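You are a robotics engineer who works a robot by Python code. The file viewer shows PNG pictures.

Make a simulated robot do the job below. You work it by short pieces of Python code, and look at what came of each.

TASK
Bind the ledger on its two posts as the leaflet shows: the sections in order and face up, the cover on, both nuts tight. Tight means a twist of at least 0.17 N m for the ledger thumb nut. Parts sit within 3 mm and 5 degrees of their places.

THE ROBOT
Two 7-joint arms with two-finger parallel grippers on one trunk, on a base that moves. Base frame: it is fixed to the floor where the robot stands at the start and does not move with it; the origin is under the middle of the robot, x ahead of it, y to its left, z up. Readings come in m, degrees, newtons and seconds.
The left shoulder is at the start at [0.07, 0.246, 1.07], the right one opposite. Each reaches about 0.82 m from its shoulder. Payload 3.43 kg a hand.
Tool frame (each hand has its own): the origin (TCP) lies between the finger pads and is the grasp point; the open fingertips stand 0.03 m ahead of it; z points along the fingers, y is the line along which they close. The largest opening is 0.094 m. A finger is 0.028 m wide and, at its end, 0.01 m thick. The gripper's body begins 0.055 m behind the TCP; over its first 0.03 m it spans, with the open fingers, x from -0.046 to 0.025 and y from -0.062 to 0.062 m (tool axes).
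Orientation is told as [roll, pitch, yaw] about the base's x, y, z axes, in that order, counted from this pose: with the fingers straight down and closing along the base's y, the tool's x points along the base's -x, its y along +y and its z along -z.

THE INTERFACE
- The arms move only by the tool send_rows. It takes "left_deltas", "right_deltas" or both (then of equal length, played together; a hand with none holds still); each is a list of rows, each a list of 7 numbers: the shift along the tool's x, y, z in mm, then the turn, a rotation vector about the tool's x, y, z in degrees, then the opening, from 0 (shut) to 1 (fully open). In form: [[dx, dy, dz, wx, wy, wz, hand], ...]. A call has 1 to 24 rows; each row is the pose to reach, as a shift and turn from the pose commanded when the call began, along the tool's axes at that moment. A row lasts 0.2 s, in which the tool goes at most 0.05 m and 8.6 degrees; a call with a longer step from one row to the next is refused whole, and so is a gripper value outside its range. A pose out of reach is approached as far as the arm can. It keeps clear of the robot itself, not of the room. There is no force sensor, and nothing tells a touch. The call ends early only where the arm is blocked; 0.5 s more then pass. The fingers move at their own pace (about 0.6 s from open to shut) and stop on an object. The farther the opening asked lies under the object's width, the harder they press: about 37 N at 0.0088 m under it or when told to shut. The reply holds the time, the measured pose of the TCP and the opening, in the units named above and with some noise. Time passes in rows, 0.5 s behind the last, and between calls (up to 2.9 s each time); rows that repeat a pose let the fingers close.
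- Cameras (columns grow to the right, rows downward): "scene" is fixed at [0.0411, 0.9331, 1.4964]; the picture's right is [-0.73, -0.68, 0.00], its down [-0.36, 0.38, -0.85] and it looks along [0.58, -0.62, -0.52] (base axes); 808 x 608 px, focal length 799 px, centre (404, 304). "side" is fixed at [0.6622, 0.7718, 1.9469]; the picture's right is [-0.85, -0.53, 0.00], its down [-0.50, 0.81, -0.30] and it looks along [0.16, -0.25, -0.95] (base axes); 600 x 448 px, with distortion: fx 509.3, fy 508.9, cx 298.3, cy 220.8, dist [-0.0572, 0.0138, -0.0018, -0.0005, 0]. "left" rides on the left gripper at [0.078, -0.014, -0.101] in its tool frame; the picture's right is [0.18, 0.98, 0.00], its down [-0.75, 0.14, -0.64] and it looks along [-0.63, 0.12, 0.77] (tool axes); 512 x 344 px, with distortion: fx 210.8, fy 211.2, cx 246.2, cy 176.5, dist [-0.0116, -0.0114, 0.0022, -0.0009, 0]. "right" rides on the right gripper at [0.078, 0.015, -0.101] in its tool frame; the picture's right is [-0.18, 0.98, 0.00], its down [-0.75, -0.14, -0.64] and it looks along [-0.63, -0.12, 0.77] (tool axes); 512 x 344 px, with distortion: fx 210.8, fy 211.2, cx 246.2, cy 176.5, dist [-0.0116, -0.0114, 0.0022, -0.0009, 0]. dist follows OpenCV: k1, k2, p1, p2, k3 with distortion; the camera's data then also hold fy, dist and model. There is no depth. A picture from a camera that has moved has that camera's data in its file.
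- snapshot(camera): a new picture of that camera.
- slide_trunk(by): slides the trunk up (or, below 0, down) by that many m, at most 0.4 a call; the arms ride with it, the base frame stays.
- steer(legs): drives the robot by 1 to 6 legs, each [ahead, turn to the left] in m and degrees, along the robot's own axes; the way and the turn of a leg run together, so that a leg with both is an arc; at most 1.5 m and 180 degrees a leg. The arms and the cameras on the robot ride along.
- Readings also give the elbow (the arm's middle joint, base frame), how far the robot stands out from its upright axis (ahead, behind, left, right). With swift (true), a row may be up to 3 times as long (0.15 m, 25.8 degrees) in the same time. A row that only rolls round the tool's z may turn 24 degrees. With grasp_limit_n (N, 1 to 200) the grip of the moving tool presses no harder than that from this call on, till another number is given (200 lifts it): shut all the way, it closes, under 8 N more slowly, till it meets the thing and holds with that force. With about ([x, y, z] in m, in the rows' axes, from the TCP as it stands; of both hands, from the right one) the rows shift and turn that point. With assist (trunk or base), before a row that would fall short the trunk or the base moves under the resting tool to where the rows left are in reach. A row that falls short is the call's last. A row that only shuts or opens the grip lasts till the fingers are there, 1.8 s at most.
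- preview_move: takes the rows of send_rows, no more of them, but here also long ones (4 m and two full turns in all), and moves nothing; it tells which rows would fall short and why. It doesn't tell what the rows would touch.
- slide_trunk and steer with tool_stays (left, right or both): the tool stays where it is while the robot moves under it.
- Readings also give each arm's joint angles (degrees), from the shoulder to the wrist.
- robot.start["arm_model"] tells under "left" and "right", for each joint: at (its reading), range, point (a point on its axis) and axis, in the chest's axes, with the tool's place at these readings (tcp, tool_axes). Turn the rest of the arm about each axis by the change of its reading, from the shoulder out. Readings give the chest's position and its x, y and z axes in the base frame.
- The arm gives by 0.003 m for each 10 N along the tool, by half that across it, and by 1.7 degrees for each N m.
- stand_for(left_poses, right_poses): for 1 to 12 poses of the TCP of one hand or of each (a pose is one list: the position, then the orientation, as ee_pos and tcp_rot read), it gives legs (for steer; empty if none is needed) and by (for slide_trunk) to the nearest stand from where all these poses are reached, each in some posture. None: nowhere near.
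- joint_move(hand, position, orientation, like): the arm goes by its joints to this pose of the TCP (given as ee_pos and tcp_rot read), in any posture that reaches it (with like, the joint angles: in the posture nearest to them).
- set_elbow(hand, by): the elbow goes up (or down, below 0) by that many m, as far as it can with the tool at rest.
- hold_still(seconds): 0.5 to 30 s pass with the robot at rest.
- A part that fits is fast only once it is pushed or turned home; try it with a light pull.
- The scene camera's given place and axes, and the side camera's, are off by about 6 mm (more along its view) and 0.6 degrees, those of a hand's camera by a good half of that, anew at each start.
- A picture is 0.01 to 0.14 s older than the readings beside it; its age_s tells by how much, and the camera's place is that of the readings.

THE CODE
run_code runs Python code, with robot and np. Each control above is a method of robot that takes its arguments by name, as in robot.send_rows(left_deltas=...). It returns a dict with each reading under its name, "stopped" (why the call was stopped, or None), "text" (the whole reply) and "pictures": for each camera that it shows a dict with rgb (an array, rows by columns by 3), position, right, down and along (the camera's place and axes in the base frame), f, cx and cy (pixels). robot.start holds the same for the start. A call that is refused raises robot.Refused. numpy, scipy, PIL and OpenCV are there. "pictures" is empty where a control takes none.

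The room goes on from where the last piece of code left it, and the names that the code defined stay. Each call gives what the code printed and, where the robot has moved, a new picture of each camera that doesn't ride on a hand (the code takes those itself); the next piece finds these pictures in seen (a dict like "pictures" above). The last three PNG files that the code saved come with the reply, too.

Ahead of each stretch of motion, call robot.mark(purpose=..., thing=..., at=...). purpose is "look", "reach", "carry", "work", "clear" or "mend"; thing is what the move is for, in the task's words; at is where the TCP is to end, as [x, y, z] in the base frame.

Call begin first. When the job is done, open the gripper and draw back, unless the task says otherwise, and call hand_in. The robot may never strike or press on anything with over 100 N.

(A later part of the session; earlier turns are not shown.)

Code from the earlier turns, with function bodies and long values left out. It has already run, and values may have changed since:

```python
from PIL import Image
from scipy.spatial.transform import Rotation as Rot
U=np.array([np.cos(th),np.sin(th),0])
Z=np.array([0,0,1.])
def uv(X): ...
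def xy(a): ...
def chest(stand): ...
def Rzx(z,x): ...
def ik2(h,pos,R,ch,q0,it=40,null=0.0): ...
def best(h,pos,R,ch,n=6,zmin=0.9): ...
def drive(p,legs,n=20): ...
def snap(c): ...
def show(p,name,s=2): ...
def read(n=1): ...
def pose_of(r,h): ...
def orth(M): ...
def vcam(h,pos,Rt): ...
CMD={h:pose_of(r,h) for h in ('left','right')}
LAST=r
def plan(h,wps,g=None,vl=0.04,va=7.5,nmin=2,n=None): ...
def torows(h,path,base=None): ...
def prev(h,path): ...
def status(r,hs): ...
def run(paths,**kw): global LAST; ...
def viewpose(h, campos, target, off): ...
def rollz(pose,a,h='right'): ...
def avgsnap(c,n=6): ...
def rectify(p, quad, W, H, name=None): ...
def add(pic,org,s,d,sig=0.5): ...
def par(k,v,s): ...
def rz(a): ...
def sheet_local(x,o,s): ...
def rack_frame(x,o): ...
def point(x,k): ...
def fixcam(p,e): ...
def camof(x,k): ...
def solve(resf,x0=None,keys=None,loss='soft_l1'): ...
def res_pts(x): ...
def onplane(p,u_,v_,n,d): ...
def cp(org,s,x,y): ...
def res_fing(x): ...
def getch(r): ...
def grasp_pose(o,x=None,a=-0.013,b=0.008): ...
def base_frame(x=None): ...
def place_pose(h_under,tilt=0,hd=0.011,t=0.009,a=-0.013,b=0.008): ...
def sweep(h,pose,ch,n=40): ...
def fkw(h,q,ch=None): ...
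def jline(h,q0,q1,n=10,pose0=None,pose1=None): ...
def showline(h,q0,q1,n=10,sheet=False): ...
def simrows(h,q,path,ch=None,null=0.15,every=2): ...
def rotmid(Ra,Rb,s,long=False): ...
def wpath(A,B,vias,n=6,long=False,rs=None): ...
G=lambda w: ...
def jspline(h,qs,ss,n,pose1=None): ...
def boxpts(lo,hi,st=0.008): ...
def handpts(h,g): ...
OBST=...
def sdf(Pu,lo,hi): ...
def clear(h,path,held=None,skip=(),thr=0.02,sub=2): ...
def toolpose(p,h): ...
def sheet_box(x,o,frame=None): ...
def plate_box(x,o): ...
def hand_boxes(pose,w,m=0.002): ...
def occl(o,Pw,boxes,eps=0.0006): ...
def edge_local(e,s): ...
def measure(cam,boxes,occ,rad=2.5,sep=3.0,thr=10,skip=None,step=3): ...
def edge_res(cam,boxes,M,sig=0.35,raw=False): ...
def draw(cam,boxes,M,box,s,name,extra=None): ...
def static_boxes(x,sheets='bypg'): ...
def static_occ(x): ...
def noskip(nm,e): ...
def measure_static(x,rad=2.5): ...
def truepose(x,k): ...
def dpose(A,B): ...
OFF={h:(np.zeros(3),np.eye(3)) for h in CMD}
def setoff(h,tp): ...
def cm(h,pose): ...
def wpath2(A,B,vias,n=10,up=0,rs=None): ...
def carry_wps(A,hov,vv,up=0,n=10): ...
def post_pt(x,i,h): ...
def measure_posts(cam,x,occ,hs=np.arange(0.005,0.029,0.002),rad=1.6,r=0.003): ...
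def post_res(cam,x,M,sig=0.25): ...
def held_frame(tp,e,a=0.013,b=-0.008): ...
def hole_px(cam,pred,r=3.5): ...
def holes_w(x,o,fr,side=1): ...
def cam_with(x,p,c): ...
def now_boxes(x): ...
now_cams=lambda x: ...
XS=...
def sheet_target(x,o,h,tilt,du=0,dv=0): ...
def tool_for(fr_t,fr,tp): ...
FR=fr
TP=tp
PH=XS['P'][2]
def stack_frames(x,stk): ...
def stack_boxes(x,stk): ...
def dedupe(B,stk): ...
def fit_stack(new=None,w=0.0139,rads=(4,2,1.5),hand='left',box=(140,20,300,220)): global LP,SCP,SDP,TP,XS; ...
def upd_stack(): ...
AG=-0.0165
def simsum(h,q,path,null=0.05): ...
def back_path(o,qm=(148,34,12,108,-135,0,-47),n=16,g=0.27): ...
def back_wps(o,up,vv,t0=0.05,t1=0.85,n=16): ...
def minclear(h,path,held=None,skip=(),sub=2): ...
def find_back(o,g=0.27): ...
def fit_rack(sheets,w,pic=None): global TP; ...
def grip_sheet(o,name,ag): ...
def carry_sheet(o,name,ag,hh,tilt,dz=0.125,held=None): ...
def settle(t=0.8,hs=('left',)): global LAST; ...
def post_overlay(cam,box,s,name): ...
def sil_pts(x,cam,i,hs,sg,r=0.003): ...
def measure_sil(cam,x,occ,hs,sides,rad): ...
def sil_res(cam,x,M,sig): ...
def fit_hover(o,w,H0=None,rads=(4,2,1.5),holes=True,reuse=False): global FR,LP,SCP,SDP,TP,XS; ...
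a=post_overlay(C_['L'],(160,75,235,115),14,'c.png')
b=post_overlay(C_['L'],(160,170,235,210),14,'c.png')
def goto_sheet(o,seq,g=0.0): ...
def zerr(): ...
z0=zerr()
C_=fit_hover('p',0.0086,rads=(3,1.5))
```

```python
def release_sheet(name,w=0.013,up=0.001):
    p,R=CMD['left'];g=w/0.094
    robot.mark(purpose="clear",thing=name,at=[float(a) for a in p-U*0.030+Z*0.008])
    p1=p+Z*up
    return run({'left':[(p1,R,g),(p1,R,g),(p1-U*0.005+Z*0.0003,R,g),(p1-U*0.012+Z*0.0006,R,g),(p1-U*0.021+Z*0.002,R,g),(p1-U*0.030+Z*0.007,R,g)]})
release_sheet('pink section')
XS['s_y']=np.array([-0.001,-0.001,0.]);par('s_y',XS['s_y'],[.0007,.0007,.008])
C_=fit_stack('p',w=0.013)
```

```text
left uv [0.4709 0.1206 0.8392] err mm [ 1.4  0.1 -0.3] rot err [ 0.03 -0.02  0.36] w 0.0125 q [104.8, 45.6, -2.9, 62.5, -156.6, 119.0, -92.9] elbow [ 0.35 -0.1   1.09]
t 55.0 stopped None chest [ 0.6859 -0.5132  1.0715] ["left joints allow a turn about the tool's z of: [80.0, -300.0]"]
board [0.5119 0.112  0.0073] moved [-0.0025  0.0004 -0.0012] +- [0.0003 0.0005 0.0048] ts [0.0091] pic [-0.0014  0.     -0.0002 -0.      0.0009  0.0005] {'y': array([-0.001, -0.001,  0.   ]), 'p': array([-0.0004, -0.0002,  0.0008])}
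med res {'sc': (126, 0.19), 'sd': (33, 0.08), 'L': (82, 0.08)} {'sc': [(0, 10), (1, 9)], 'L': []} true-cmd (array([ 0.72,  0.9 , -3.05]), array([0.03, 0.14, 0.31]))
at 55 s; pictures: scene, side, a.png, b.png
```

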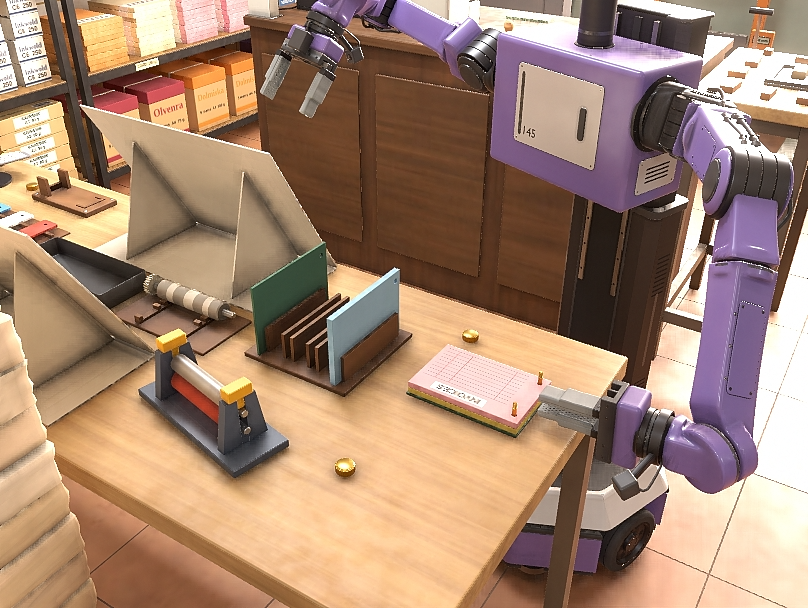

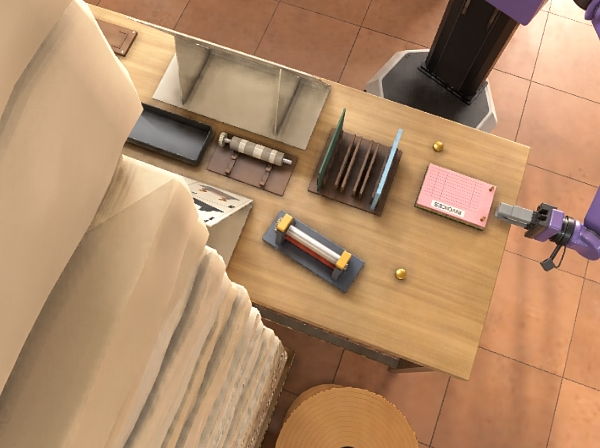

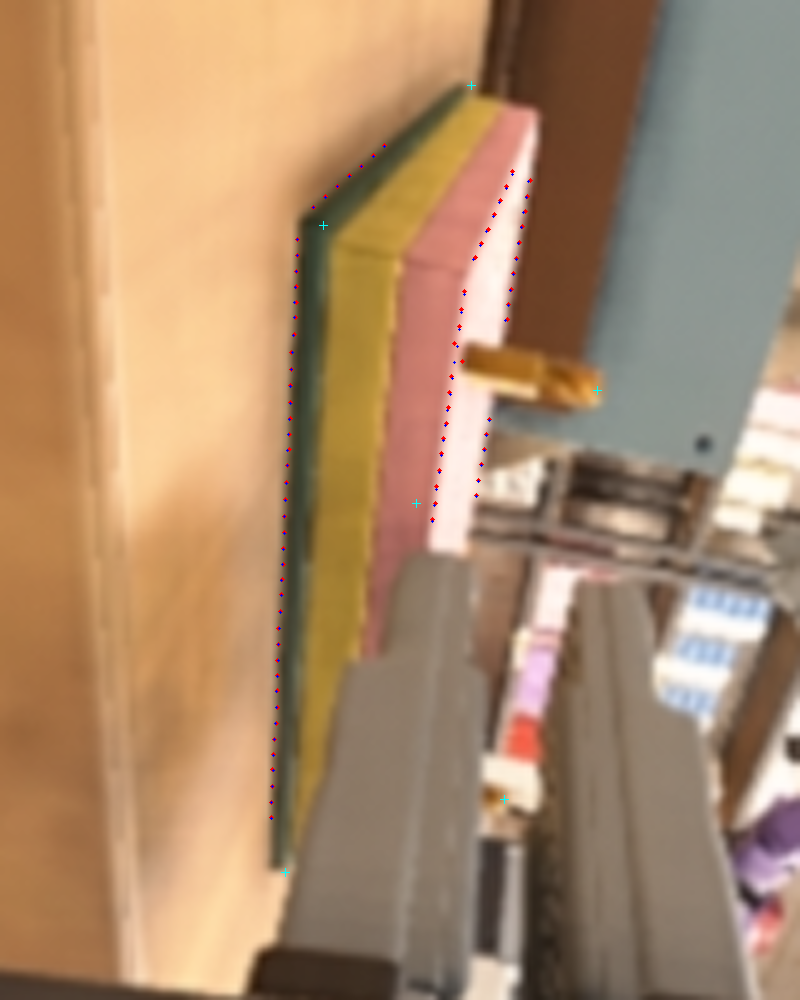

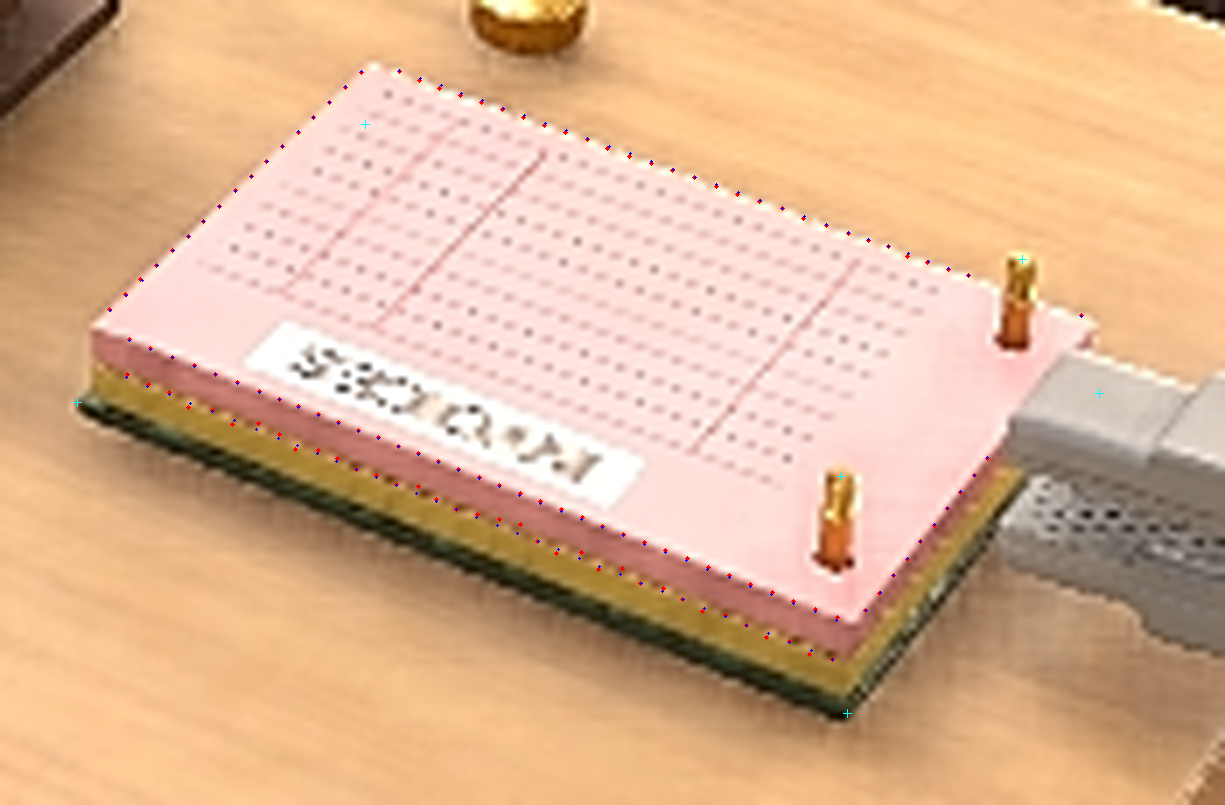

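```python
OBST.pop('p',None);upd_stack()
OFF['left']=(xy([0.0005,0.0,-0.001]),Rot.from_rotvec(xy(np.radians([0.1,-0.2,0.1]))).as_matrix())
pa=find_back('b')
if pa:
    robot.mark(purpose="reach",thing="blue section",at=[float(a) for a in grasp_pose('b',a=AG)[0]])
    run({'left':pa});c7=fit_rack('bg',0.0256);print(dpose(grasp_pose('b',a=AG),TP))
```

```text
-20 [[0.38, 0.12, 1.035], [0.62, 0.08, 1.11], [-0.04, -0.158, 1.02]] 20 0.0156
left uv [0.7777 0.0035 0.87  ] err mm [ 1.9 -0.1  1.7] rot err [ 0.13 -0.29  0.26] w 0.0257 q [115.8, -11.4, 32.8, 110.9, -92.8, -127.8, 23.0] elbow [ 0.64 -0.14  1.17]
t 60.2 stopped None chest [ 0.6853 -0.5125  1.0682] ["left joints allow a turn about the tool's z of: [190.0, -150.0]"]
pic [ 0.0019  0.0002 -0.0008  0.0004  0.0014 -0.0007] 237 0.18 true-cmd (array([ 2.85, -0.01, -0.4 ]), array([ 0.08, -0.14,  0.22]))
(array([-2.76, 31.5 , -0.6 ]), array([ 0.02, -0.06, -0.12]))
at 60 s; pictures: scene, side, a.png
```

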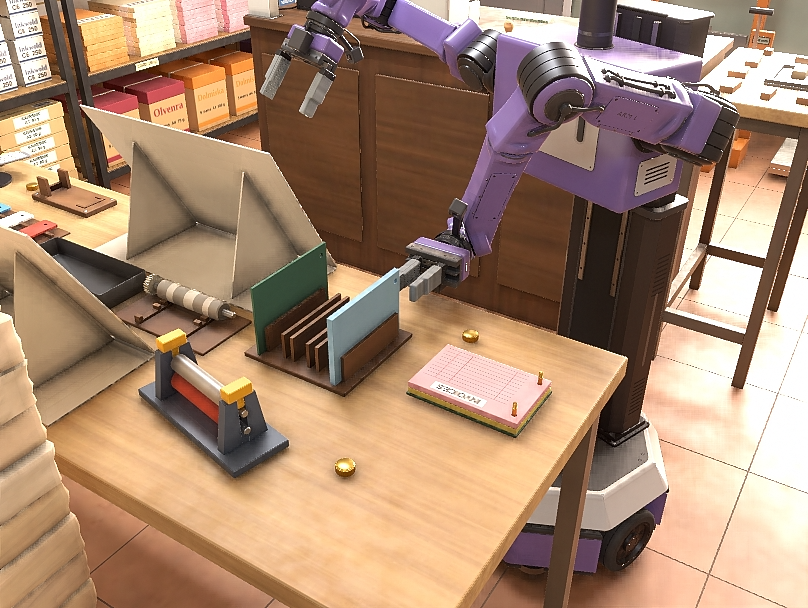

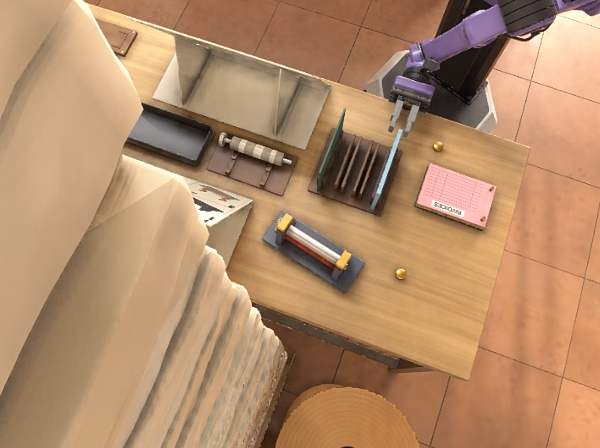

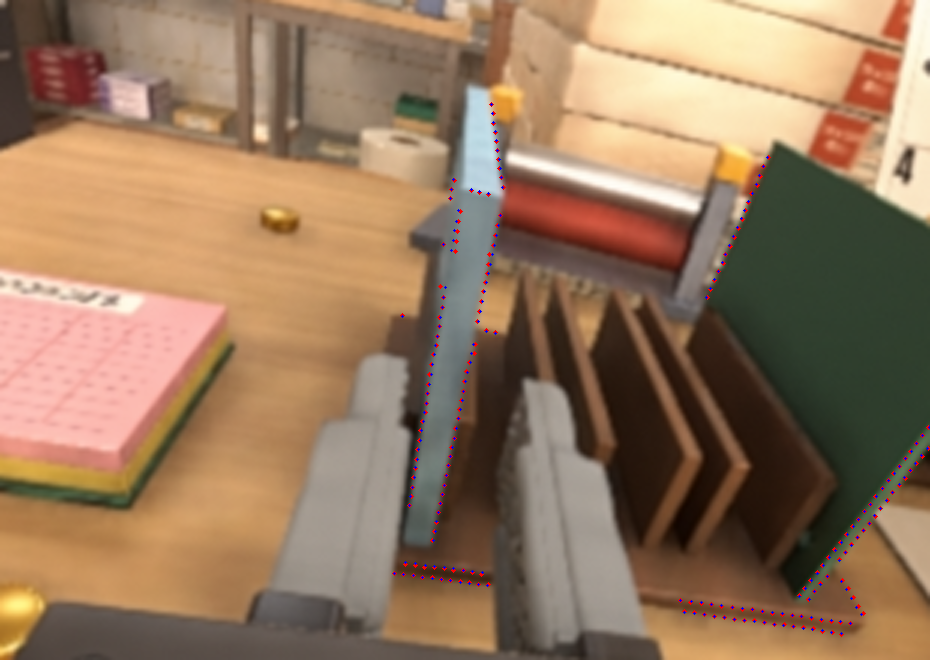

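```python
OFFP=(xy([0.001,0.001,-0.002]),Rot.from_rotvec(xy(np.radians([0.0,0.1,0.2]))).as_matrix())
w=grip_sheet('b','blue section',AG)
if 0.007<w<0.0095:
    if carry_sheet('b','blue section',AG,PH+0.011,3,dz=0.11):
        C_=fit_hover('b',0.0086,[0.003,0,0.0005,0.005,0.013,0.0])
```

```text
left uv [0.7739 0.0365 0.8694] err mm [0.8 1.4 1.7] rot err [0.09 0.07 0.08] w 0.0087 q [114.6, -8.2, 30.7, 107.9, -100.7, -122.2, 17.5] elbow [ 0.62 -0.13  1.17]
t 62.0 stopped None chest [ 0.686  -0.5126  1.0691] ["left joints allow a turn about the tool's z of: [190.0, -200.0]"]
rows 20 close: [((0.013, 19), ('held', 'post0')), ((0.0131, 19), ('held', 'post1')), ((0.0168, 0), ('held', 'table')), ((0.0176, 19), ('fing', 'post1')), ((0.0221, 19), ('body', 'table'))]
every row is in reach
left uv [0.4972 0.1199 0.8605] err mm [0.7 1.  0.9] rot err [-0.1  -0.    0.28] w 0.0087 q [111.2, 45.1, -2.9, 68.6, -155.1, 113.2, -89.4] elbow [ 0.35 -0.1   1.12]
t 66.6 stopped None chest [ 0.686  -0.5124  1.0709] ["left joints allow a turn about the tool's z of: [90.0, -300.0]"]
H [0.0027 0.0003 0.0007 0.004  0.0166 0.0013] pic [-0.0002  0.0001  0.0002  0.0001 -0.0006 -0.0005] board moved [-0.0003  0.0001 -0.    ] {'y': array([-0.0008, -0.0005, -0.001 ]), 'p': array([-0.0009, -0.0005,  0.0014])}
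med res {'sc': (180, 0.2), 'sd': (29, 0.12), 'L': (251, 0.26)} holes {'sc': [[0.15, -0.02], [0.03, -0.19]], 'sd': [[-0.05, 0.06], [0.04, -0.1]]} sil [(0, 7, -0.03), (1, 10, -0.04)]
hole(under)-posttop mm [[-1.33, 1.97, 12.89], [-1.39, 1.97, 13.28]] roll,pitch,yaw [0.27 3.88 0.06] true-cmd (array([ 0.45,  2.69, -0.47]), array([0.04, 0.03, 0.19]))
body corner uv [0.4376 0.1212 0.8151] finger tip low [0.5241 0.1218 0.8429]
at 67 s; pictures: scene, side, a.png, b.png
```

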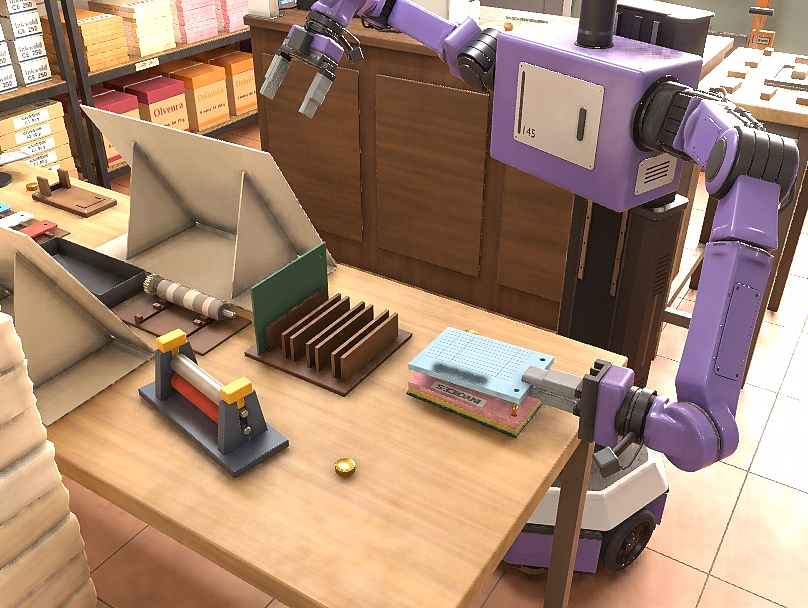

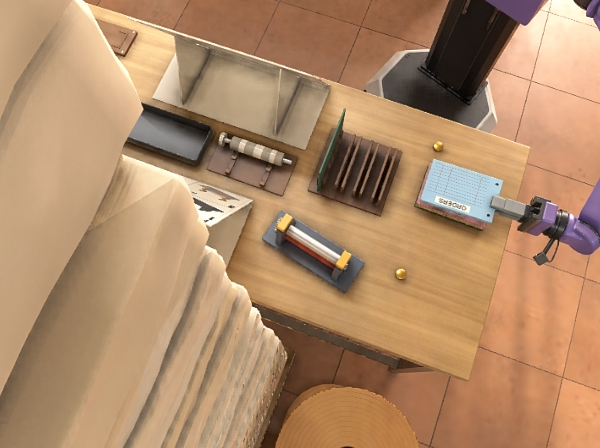

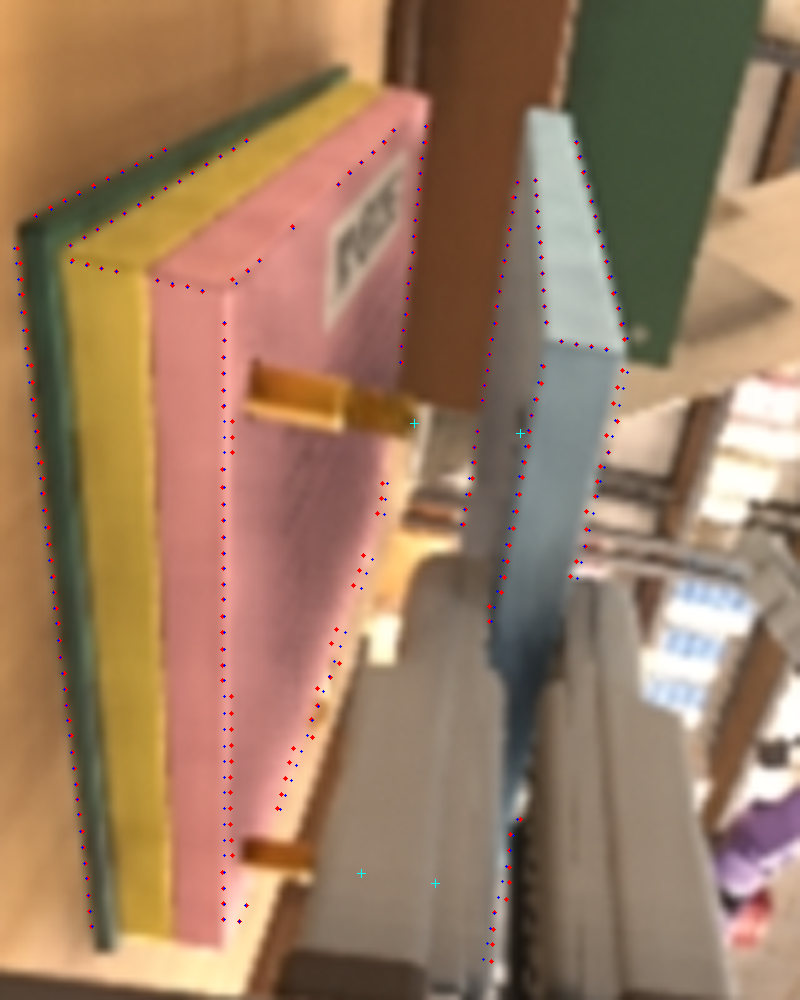

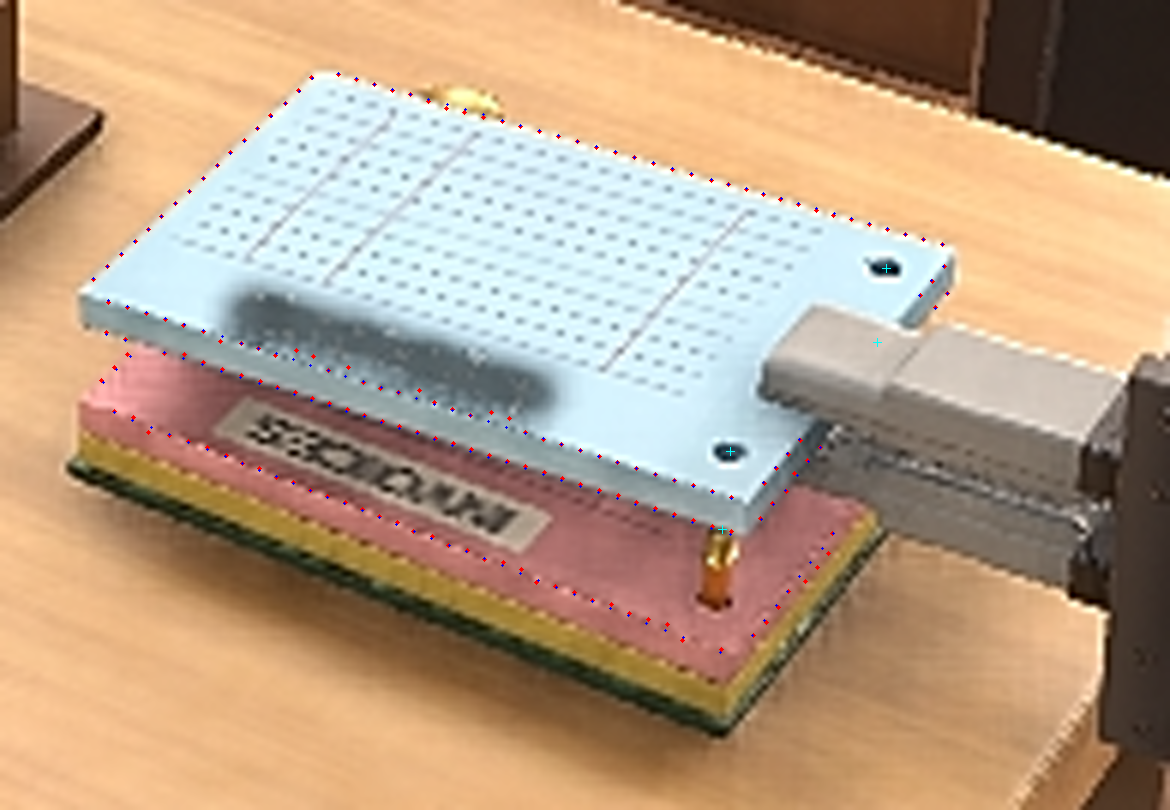

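```python
goto_sheet('b',[(PH+0.009,3.9),(PH+0.0045,3.8),(PH+0.003,3.8)])
C_=fit_hover('b',0.0086,rads=(3,1.5))
```

```text
left uv [0.4982 0.1183 0.8502] err mm [0.6 1.3 0.8] rot err [-0.22  0.08  0.13] w 0.0087 q [109.0, 45.1, -1.9, 67.9, -154.9, 113.4, -90.1] elbow [ 0.35 -0.11  1.11]
t 67.6 stopped None chest [ 0.686  -0.5123  1.0709] ["left joints allow a turn about the tool's z of: [90.0, -300.0]"]
H [0.0028 0.0003 0.0006 0.0039 0.0162 0.0002] pic [-0.0012 -0.0009  0.0001 -0.0006  0.     -0.0015] board moved [-0.0001 -0.     -0.0017] {'y': array([-0.0008, -0.0005, -0.0004]), 'p': array([ 0.    , -0.0002, -0.0022])}
med res {'sc': (174, 0.17), 'sd': (29, 0.13), 'L': (226, 0.24)} holes {'sc': [[0.07, -0.01], [0.02, 0.05]], 'sd': [[-0.12, -0.03], [-0.03, -0.14]]} sil [(1, 10, 0.0)]
hole(under)-posttop mm [[-0.33, -1.02, 2.27], [-0.44, -1.02, 2.0]] roll,pitch,yaw [-0.2   3.71  0.07] true-cmd (array([ 0.26,  1.66, -1.34]), array([-0.14, -0.03,  0.23]))
body corner uv [0.4386 0.1179 0.8039] finger tip low [0.525  0.1187 0.8319]
at 68 s; pictures: scene, side, a.png, b.png
```

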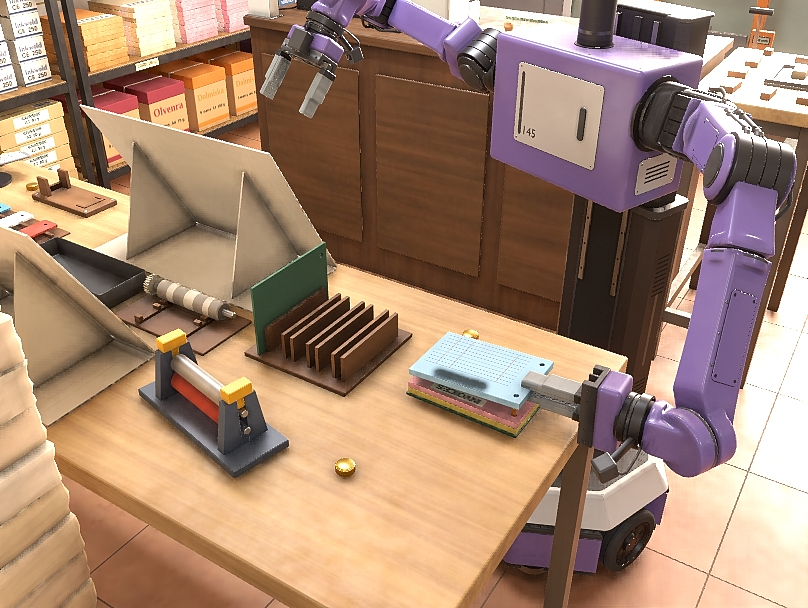

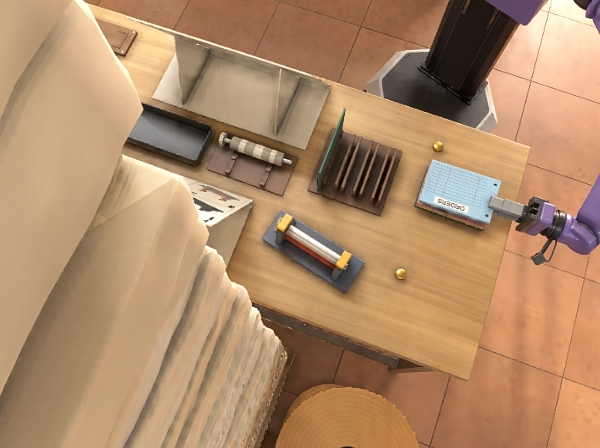

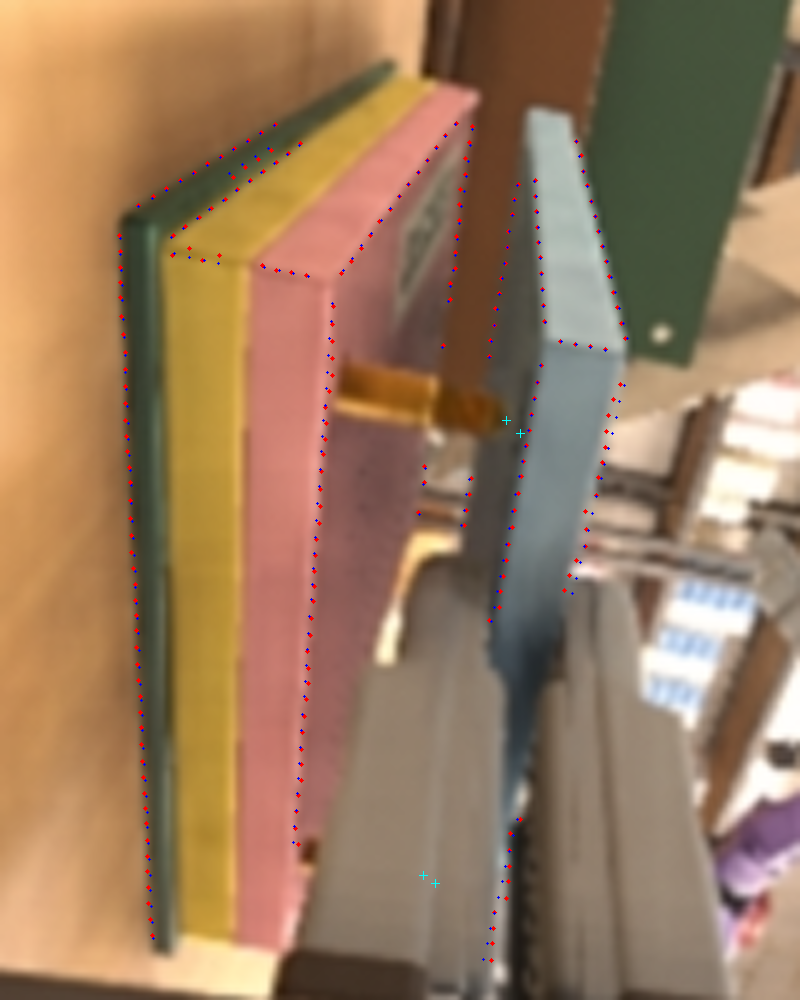

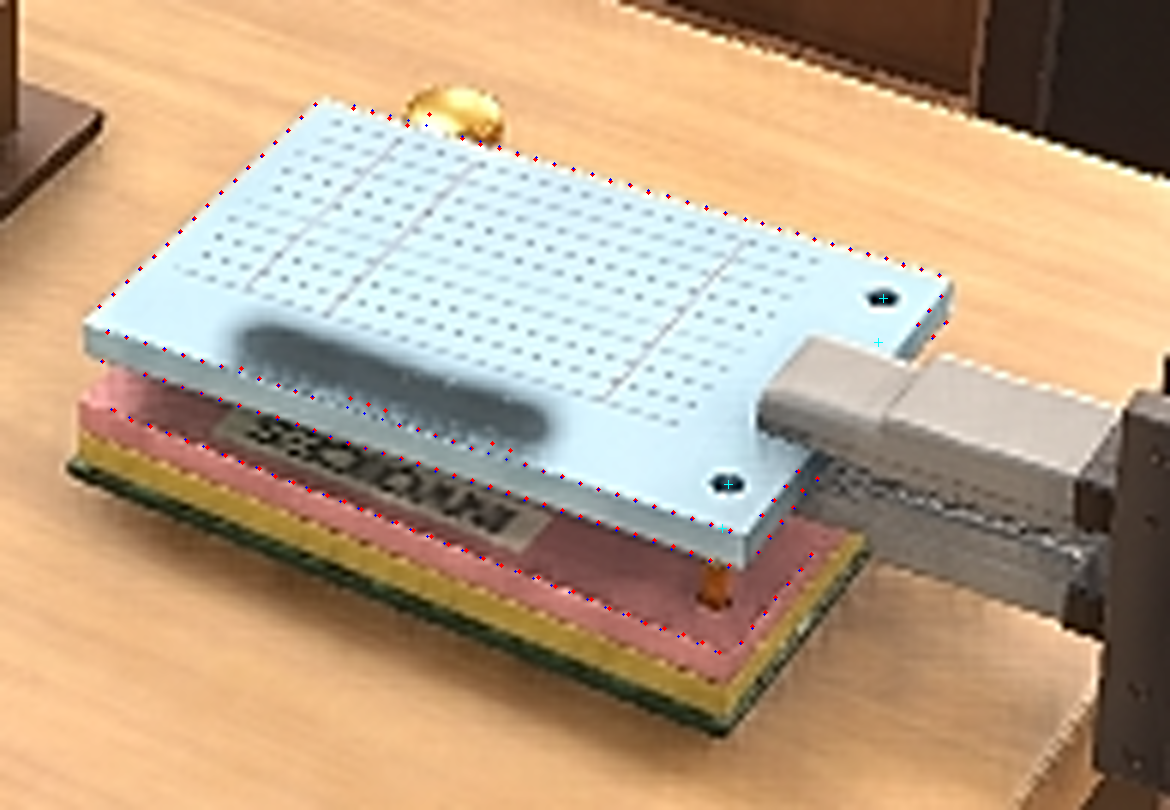

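```python
z0=zerr()
goto_sheet('b',[(PH+0.0015,3.8),(PH-0.001,3.8),(PH-0.004,3.9),(0.032,4.0)])
print(z0,zerr())
C_=fit_hover('b',0.0086,rads=(3,1.5),holes=False)
```

```text
left uv [0.4989 0.1184 0.8395] err mm [ 1.3  0.4 -1.2] rot err [-0.32 -0.4   0.11] w 0.0087 q [106.5, 44.8, -0.7, 66.4, -154.7, 113.8, -90.8] elbow [ 0.35 -0.1   1.1 ]
t 68.8 stopped None chest [ 0.6859 -0.5122  1.0709] ["left joints allow a turn about the tool's z of: [90.0, -300.0]"]
0.7939459567168905 -1.2066593343691423
H [0.0026 0.0003 0.0005 0.0045 0.0168 0.0012] pic [ 0.0002 -0.0013  0.0007 -0.0005 -0.0008 -0.0002] board moved [-0.0002 -0.0002 -0.0003] {'y': array([-0.0002, -0.0002, -0.0066]), 'p': array([ 0.0003, -0.0003, -0.002 ])}
med res {'sc': (165, 0.15), 'sd': (29, 0.17), 'L': (168, 0.35)} holes {} sil [(1, 7, -0.01)]
hole(under)-posttop mm [[0.76, -0.8, -8.16], [0.62, -0.8, -8.4]] roll,pitch,yaw [-0.17  3.77  0.09] true-cmd (array([ 1.23,  0.65, -3.  ]), array([-0.35, -0.3 ,  0.26]))
body corner uv [0.4396 0.118  0.7936] finger tip low [0.5261 0.1187 0.8216]
at 69 s; pictures: scene, side, a.png, b.png
```

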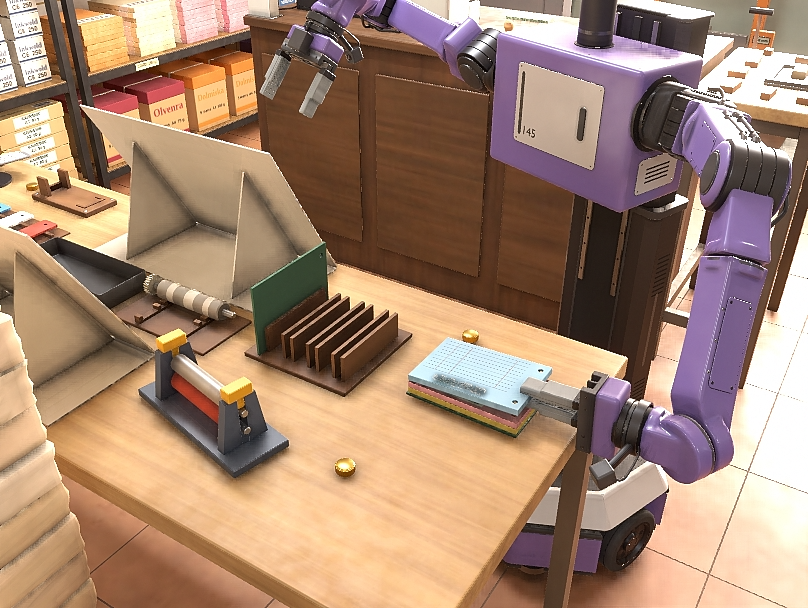

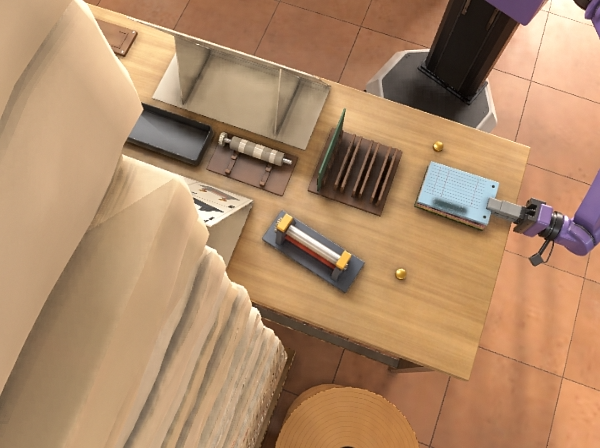

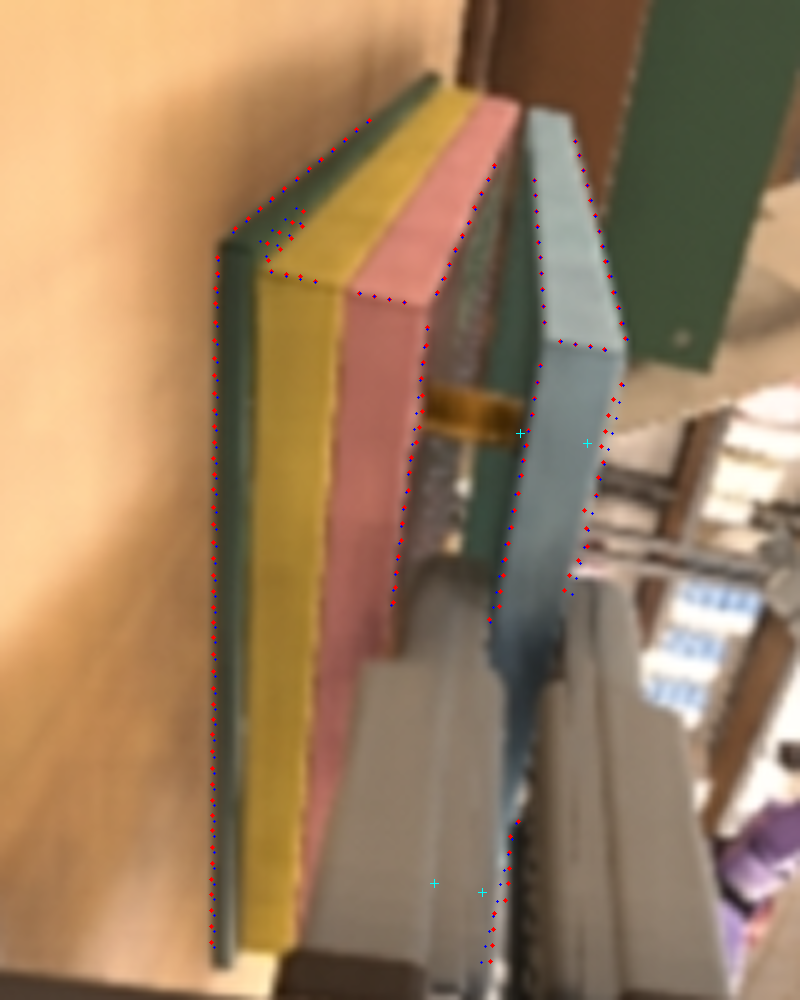

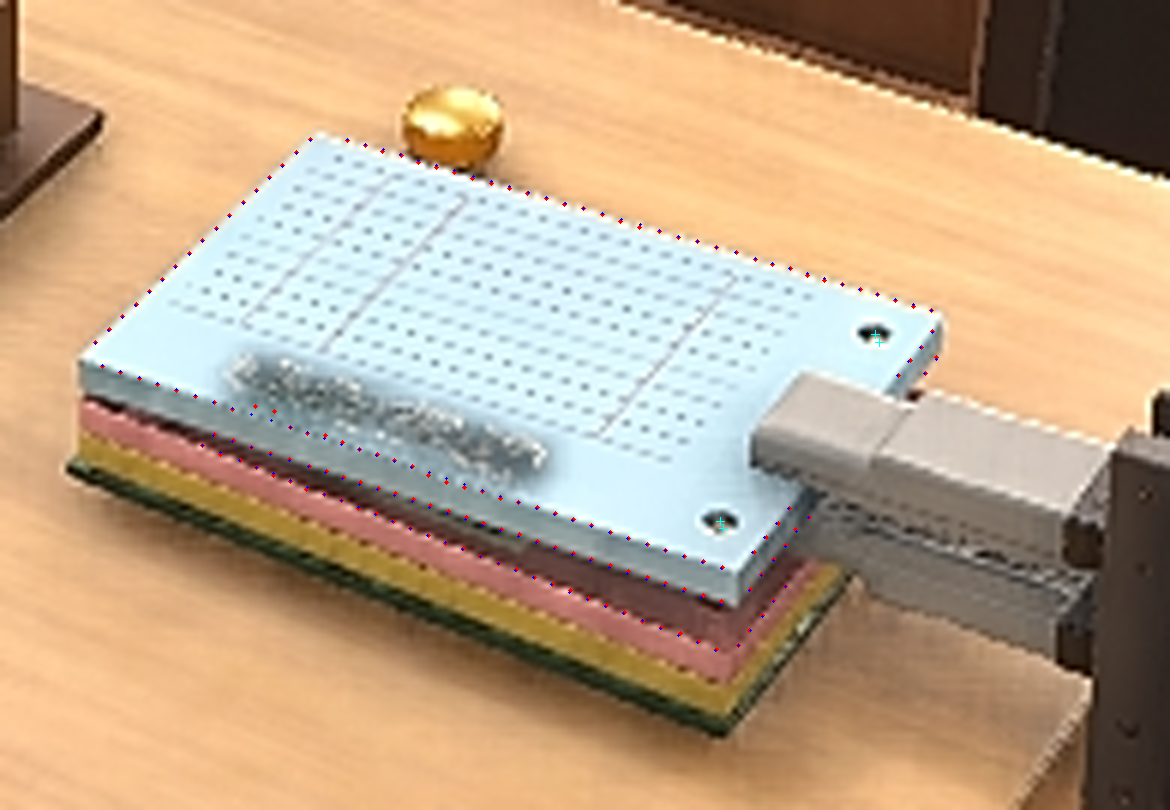

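```python
release_sheet('blue section',w=0.013,up=0.0018)
for s_ in 'yp': XS['s_'+s_]=np.array([-0.0006,-0.0004,0.]);par('s_'+s_,XS['s_'+s_],[.0007,.0007,.008])
C_=fit_stack('b',w=0.013)
```

```text
left uv [0.47   0.1182 0.85  ] err mm [2.3 0.2 0.5] rot err [0.08 0.1  0.41] w 0.0125 q [107.7, 46.3, -3.9, 64.5, -157.9, 118.9, -92.7] elbow [ 0.35 -0.11  1.1 ]
t 70.4 stopped None chest [ 0.6859 -0.5124  1.071 ] ["left joints allow a turn about the tool's z of: [80.0, -300.0]"]
board [0.5115 0.1121 0.0035] moved [ 0.0001  0.0002 -0.0018] +- [0.0003 0.0005 0.0042] ts [0.0091] pic [-0.0008 -0.0004 -0.0005 -0.0002  0.0004  0.0001] {'y': array([-0.0002, -0.0004, -0.0047]), 'p': array([-0.0006, -0.0002, -0.0009]), 'b': array([-0.0004,  0.    ,  0.004 ])}
med res {'sc': (119, 0.21), 'sd': (35, 0.1), 'L': (104, 0.13)} {'sc': [(0, 5), (1, 5)], 'L': []} true-cmd (array([ 0.72,  0.24, -1.9 ]), array([-0.03,  0.15,  0.23]))
at 70 s; pictures: scene, side, a.png, b.png
```

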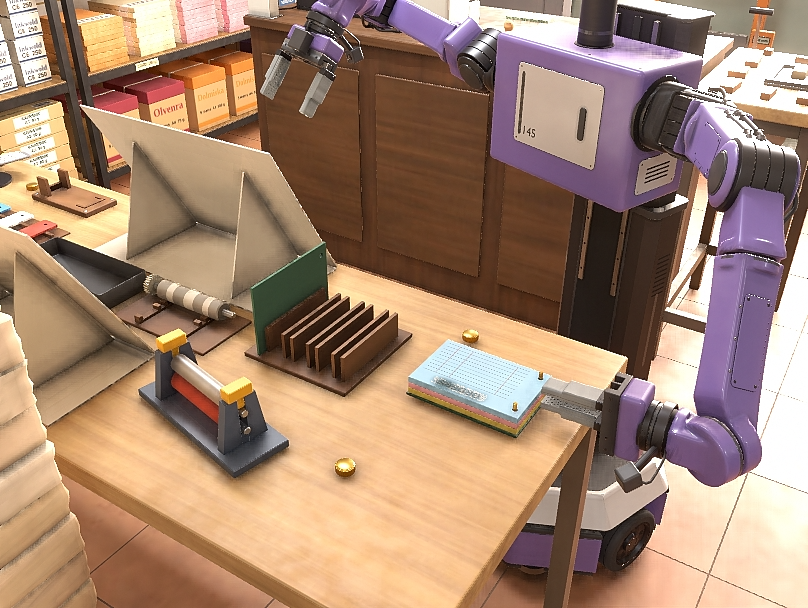

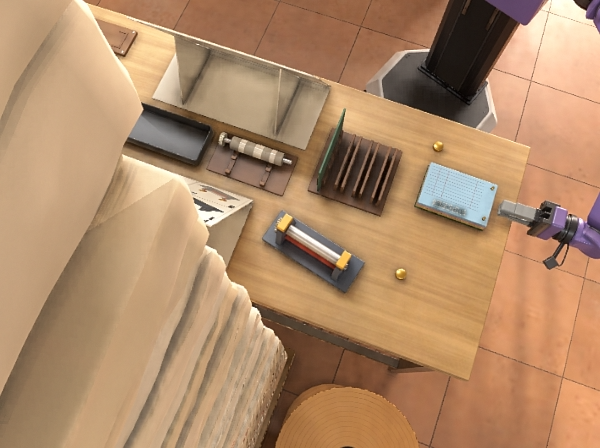

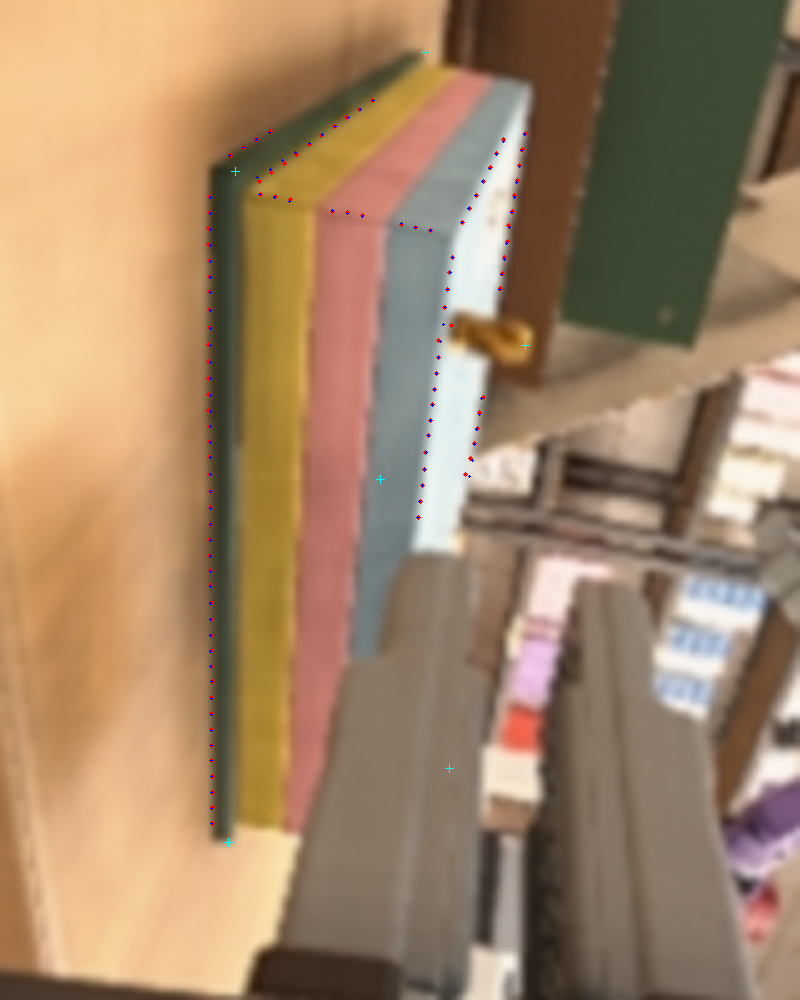

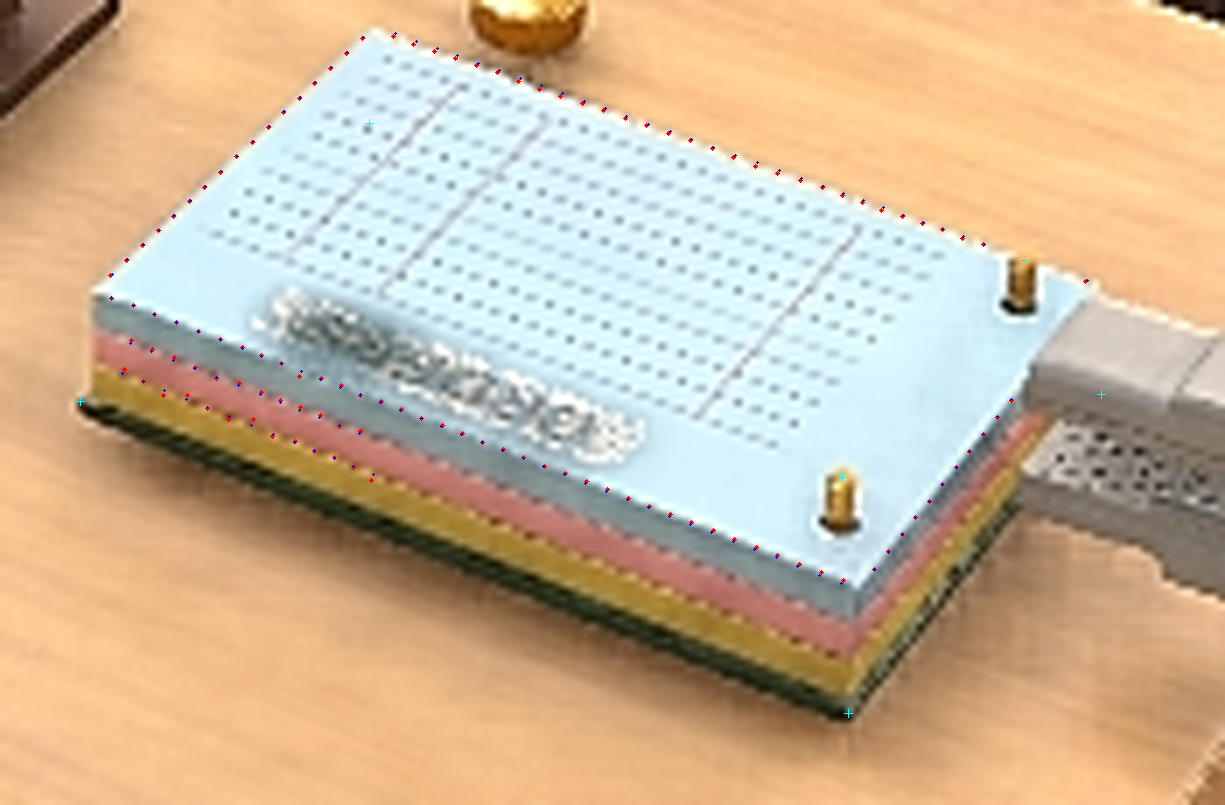

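```python
CH=getch(LAST);cur=(uv(CH[0])[0],uv(CH[0])[1],np.degrees(np.arctan2(*uv(CH[1][:,0])[[1,0]])));print(cur)
def pin_pose(h,tilt=45,az=-8,u=None,v=None):
    # fingertips' lower corners on the cover, h above the board
    p,R=base_frame();d=R@[np.cos(np.radians(az)),np.sin(np.radians(az)),0];t=np.radians(tilt)
    z=-d*np.sin(t)-Z*np.cos(t);Rt=Rzx(z,Z)
    tip=p+R@[0.137 if u is None else u,0.015 if v is None else v,h]
    return tip-Rt@[-0.0135,0,0.028],Rt
def down(a): return Rzx(-Z,xy([np.cos(np.radians(a)),np.sin(np.radians(a)),0]))
plc=place_pose(0.039,3,hd=0.013,t=0.004,a=AG);wdr=(plc[0]-U*0.025,plc[1])
for d,a in [(0.12,0),(0.14,0),(0.12,-8),(0.10,-12),(0.14,-8),(0.14,8),(0.16,0)]:
    e=drive(cur,[[d,a]])[-1];ch=chest((*e,1.07))
    q,er=ik2('left',*plc,ch,[115,45,-5,90,-160,112,-85],null=0.3);q2,er2=ik2('left',*wdr,ch,q,null=0.3)
    sh=uv(ch[0]+ch[1]@[0.07,0.246,0]);
    print((d,a),e.round(3),'leg',round(np.hypot(e[0]-0.477,e[1]+0.04),3),'place',q.round(),round(er,4),q2.round()[4:],'nutL dist',round(np.linalg.norm(np.array([0.661,0.339,1.02])-sh),3),'nutR',round(np.linalg.norm(np.array([0.673,0.0,1.02])-sh),3),'pin',[np.round(b) for b in best('right',*pin_pose(0.032),ch,n=8,zmin=1.0) if b is not None])
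```

```text
(np.float64(0.6859441809651305), np.float64(-0.5124247072498322), np.float64(70.29184516369212))
(0.12, 0) [ 0.726 -0.399 70.292] leg 0.438 place [ 125.   48.  -23.   92. -161.  116. -108.] 0.0001 [-164.  129. -118.] nutL dist 0.609 nutR 0.299 pin [np.float64(16.0), array([ 99.,  -7.,  64.,  65., 140.,  45., -73.])]
(0.14, 0) [ 0.733 -0.381 70.292] leg 0.426 place [ 127.   48.  -27.   95. -162.  118. -112.] 0.0001 [-164.  130. -122.] nutL dist 0.589 nutR 0.279 pin [np.float64(22.0), array([ 86.,  -1.,  83.,  71., 104.,  52., -57.])]
(0.12, -8) [ 0.734 -0.403 62.292] leg 0.445 place [ 128.   51.  -38.   93. -164.  129. -122.] 0.0078 [-164.  132. -122.] nutL dist 0.578 nutR 0.263 pin [np.float64(1.0), array([ 92., -22.,  69.,  47., -18., -56., 131.])]
(0.1, -12) [ 0.729 -0.422 58.292] leg 0.458 place [ 130.   55.  -41.   90. -164.  131. -122.] 0.0129 [-164.  134. -122.] nutL dist 0.584 nutR 0.266 pin [np.int64(-1)]
(0.14, -8) [ 0.742 -0.384 62.292] leg 0.435 place [ 131.   52.  -41.   95. -164.  128. -123.] 0.019 [-164.  131. -123.] nutL dist 0.559 nutR 0.243 pin [np.float64(2.0), array([ 98., -21.,  64.,  55., -12., -49., 129.])]
(0.14, 8) [ 0.724 -0.378 78.292] leg 0.418 place [ 121.   43.  -12.   92. -159.  110. -103.] 0.0001 [-161.  118. -109.] nutL dist 0.622 nutR 0.317 pin [np.float64(4.0), array([129., -19.,  26.,  84.,  71., -43.,  79.])]
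(0.16, 0) [ 0.74  -0.362 70.292] leg 0.416 place [ 128.   47.  -30.   98. -164.  119. -116.] 0.0001 [-164.  129. -124.] nutL dist 0.569 nutR 0.26 pin [np.float64(21.0), array([ 96.,  -2.,  71.,  76., 123.,  41., -57.])]
at 70 s; pictures: none, as the robot has not moved
```

```python
OBST.pop('b',None);upd_stack()
OFF['left']=(xy([0.0005,0.0,-0.001]),Rot.from_rotvec(xy(np.radians([0.1,-0.2,0.1]))).as_matrix())
pa=find_back('g',g=0.22)
if pa:
    clear('left',pa,thr=0.025)
    robot.mark(purpose="reach",thing="cover",at=[float(a) for a in grasp_pose('g',a=AG)[0]])
    run({'left':pa});c7=fit_rack('g',0.0207);print(dpose(grasp_pose('g',a=AG),TP));show(avgsnap('left',2),'b.png')
```

```text
-18 [[0.38, 0.12, 1.035], [0.62, 0.08, 1.11], [-0.04, -0.158, 1.02]] 20 0.0128
rows 20 close: [((0.0128, 17), ('fing', 'g')), ((0.0175, 0), ('fing', 'board')), ((0.0183, 19), ('body', 'leaf0')), ((0.0183, 19), ('body', 'leaf1')), ((0.0239, 19), ('body', 'leaf2'))]
left uv [0.9159 0.0048 0.8726] err mm [4.8 1.9 1.3] rot err [ 0.21 -0.16  0.  ] w 0.0206 q [97.6, -15.2, 48.5, 80.9, -104.3, -129.1, -1.6] elbow [ 0.66 -0.14  1.09]
t 76.1 stopped None chest [ 0.6848 -0.5128  1.0686] ["left joints allow a turn about the tool's z of: [160.0, -210.0]"]
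pic [ 0.0017  0.0012 -0.0013  0.0017  0.0008 -0.0002] 193 0.2 true-cmd (array([4.36, 2.72, 2.21]), array([ 0.22, -0.16,  0.04]))
(array([-4.3 , 28.78, -3.21]), array([-0.12, -0.04,  0.06]))
at 76 s; pictures: scene, side, a.png, b.png
```

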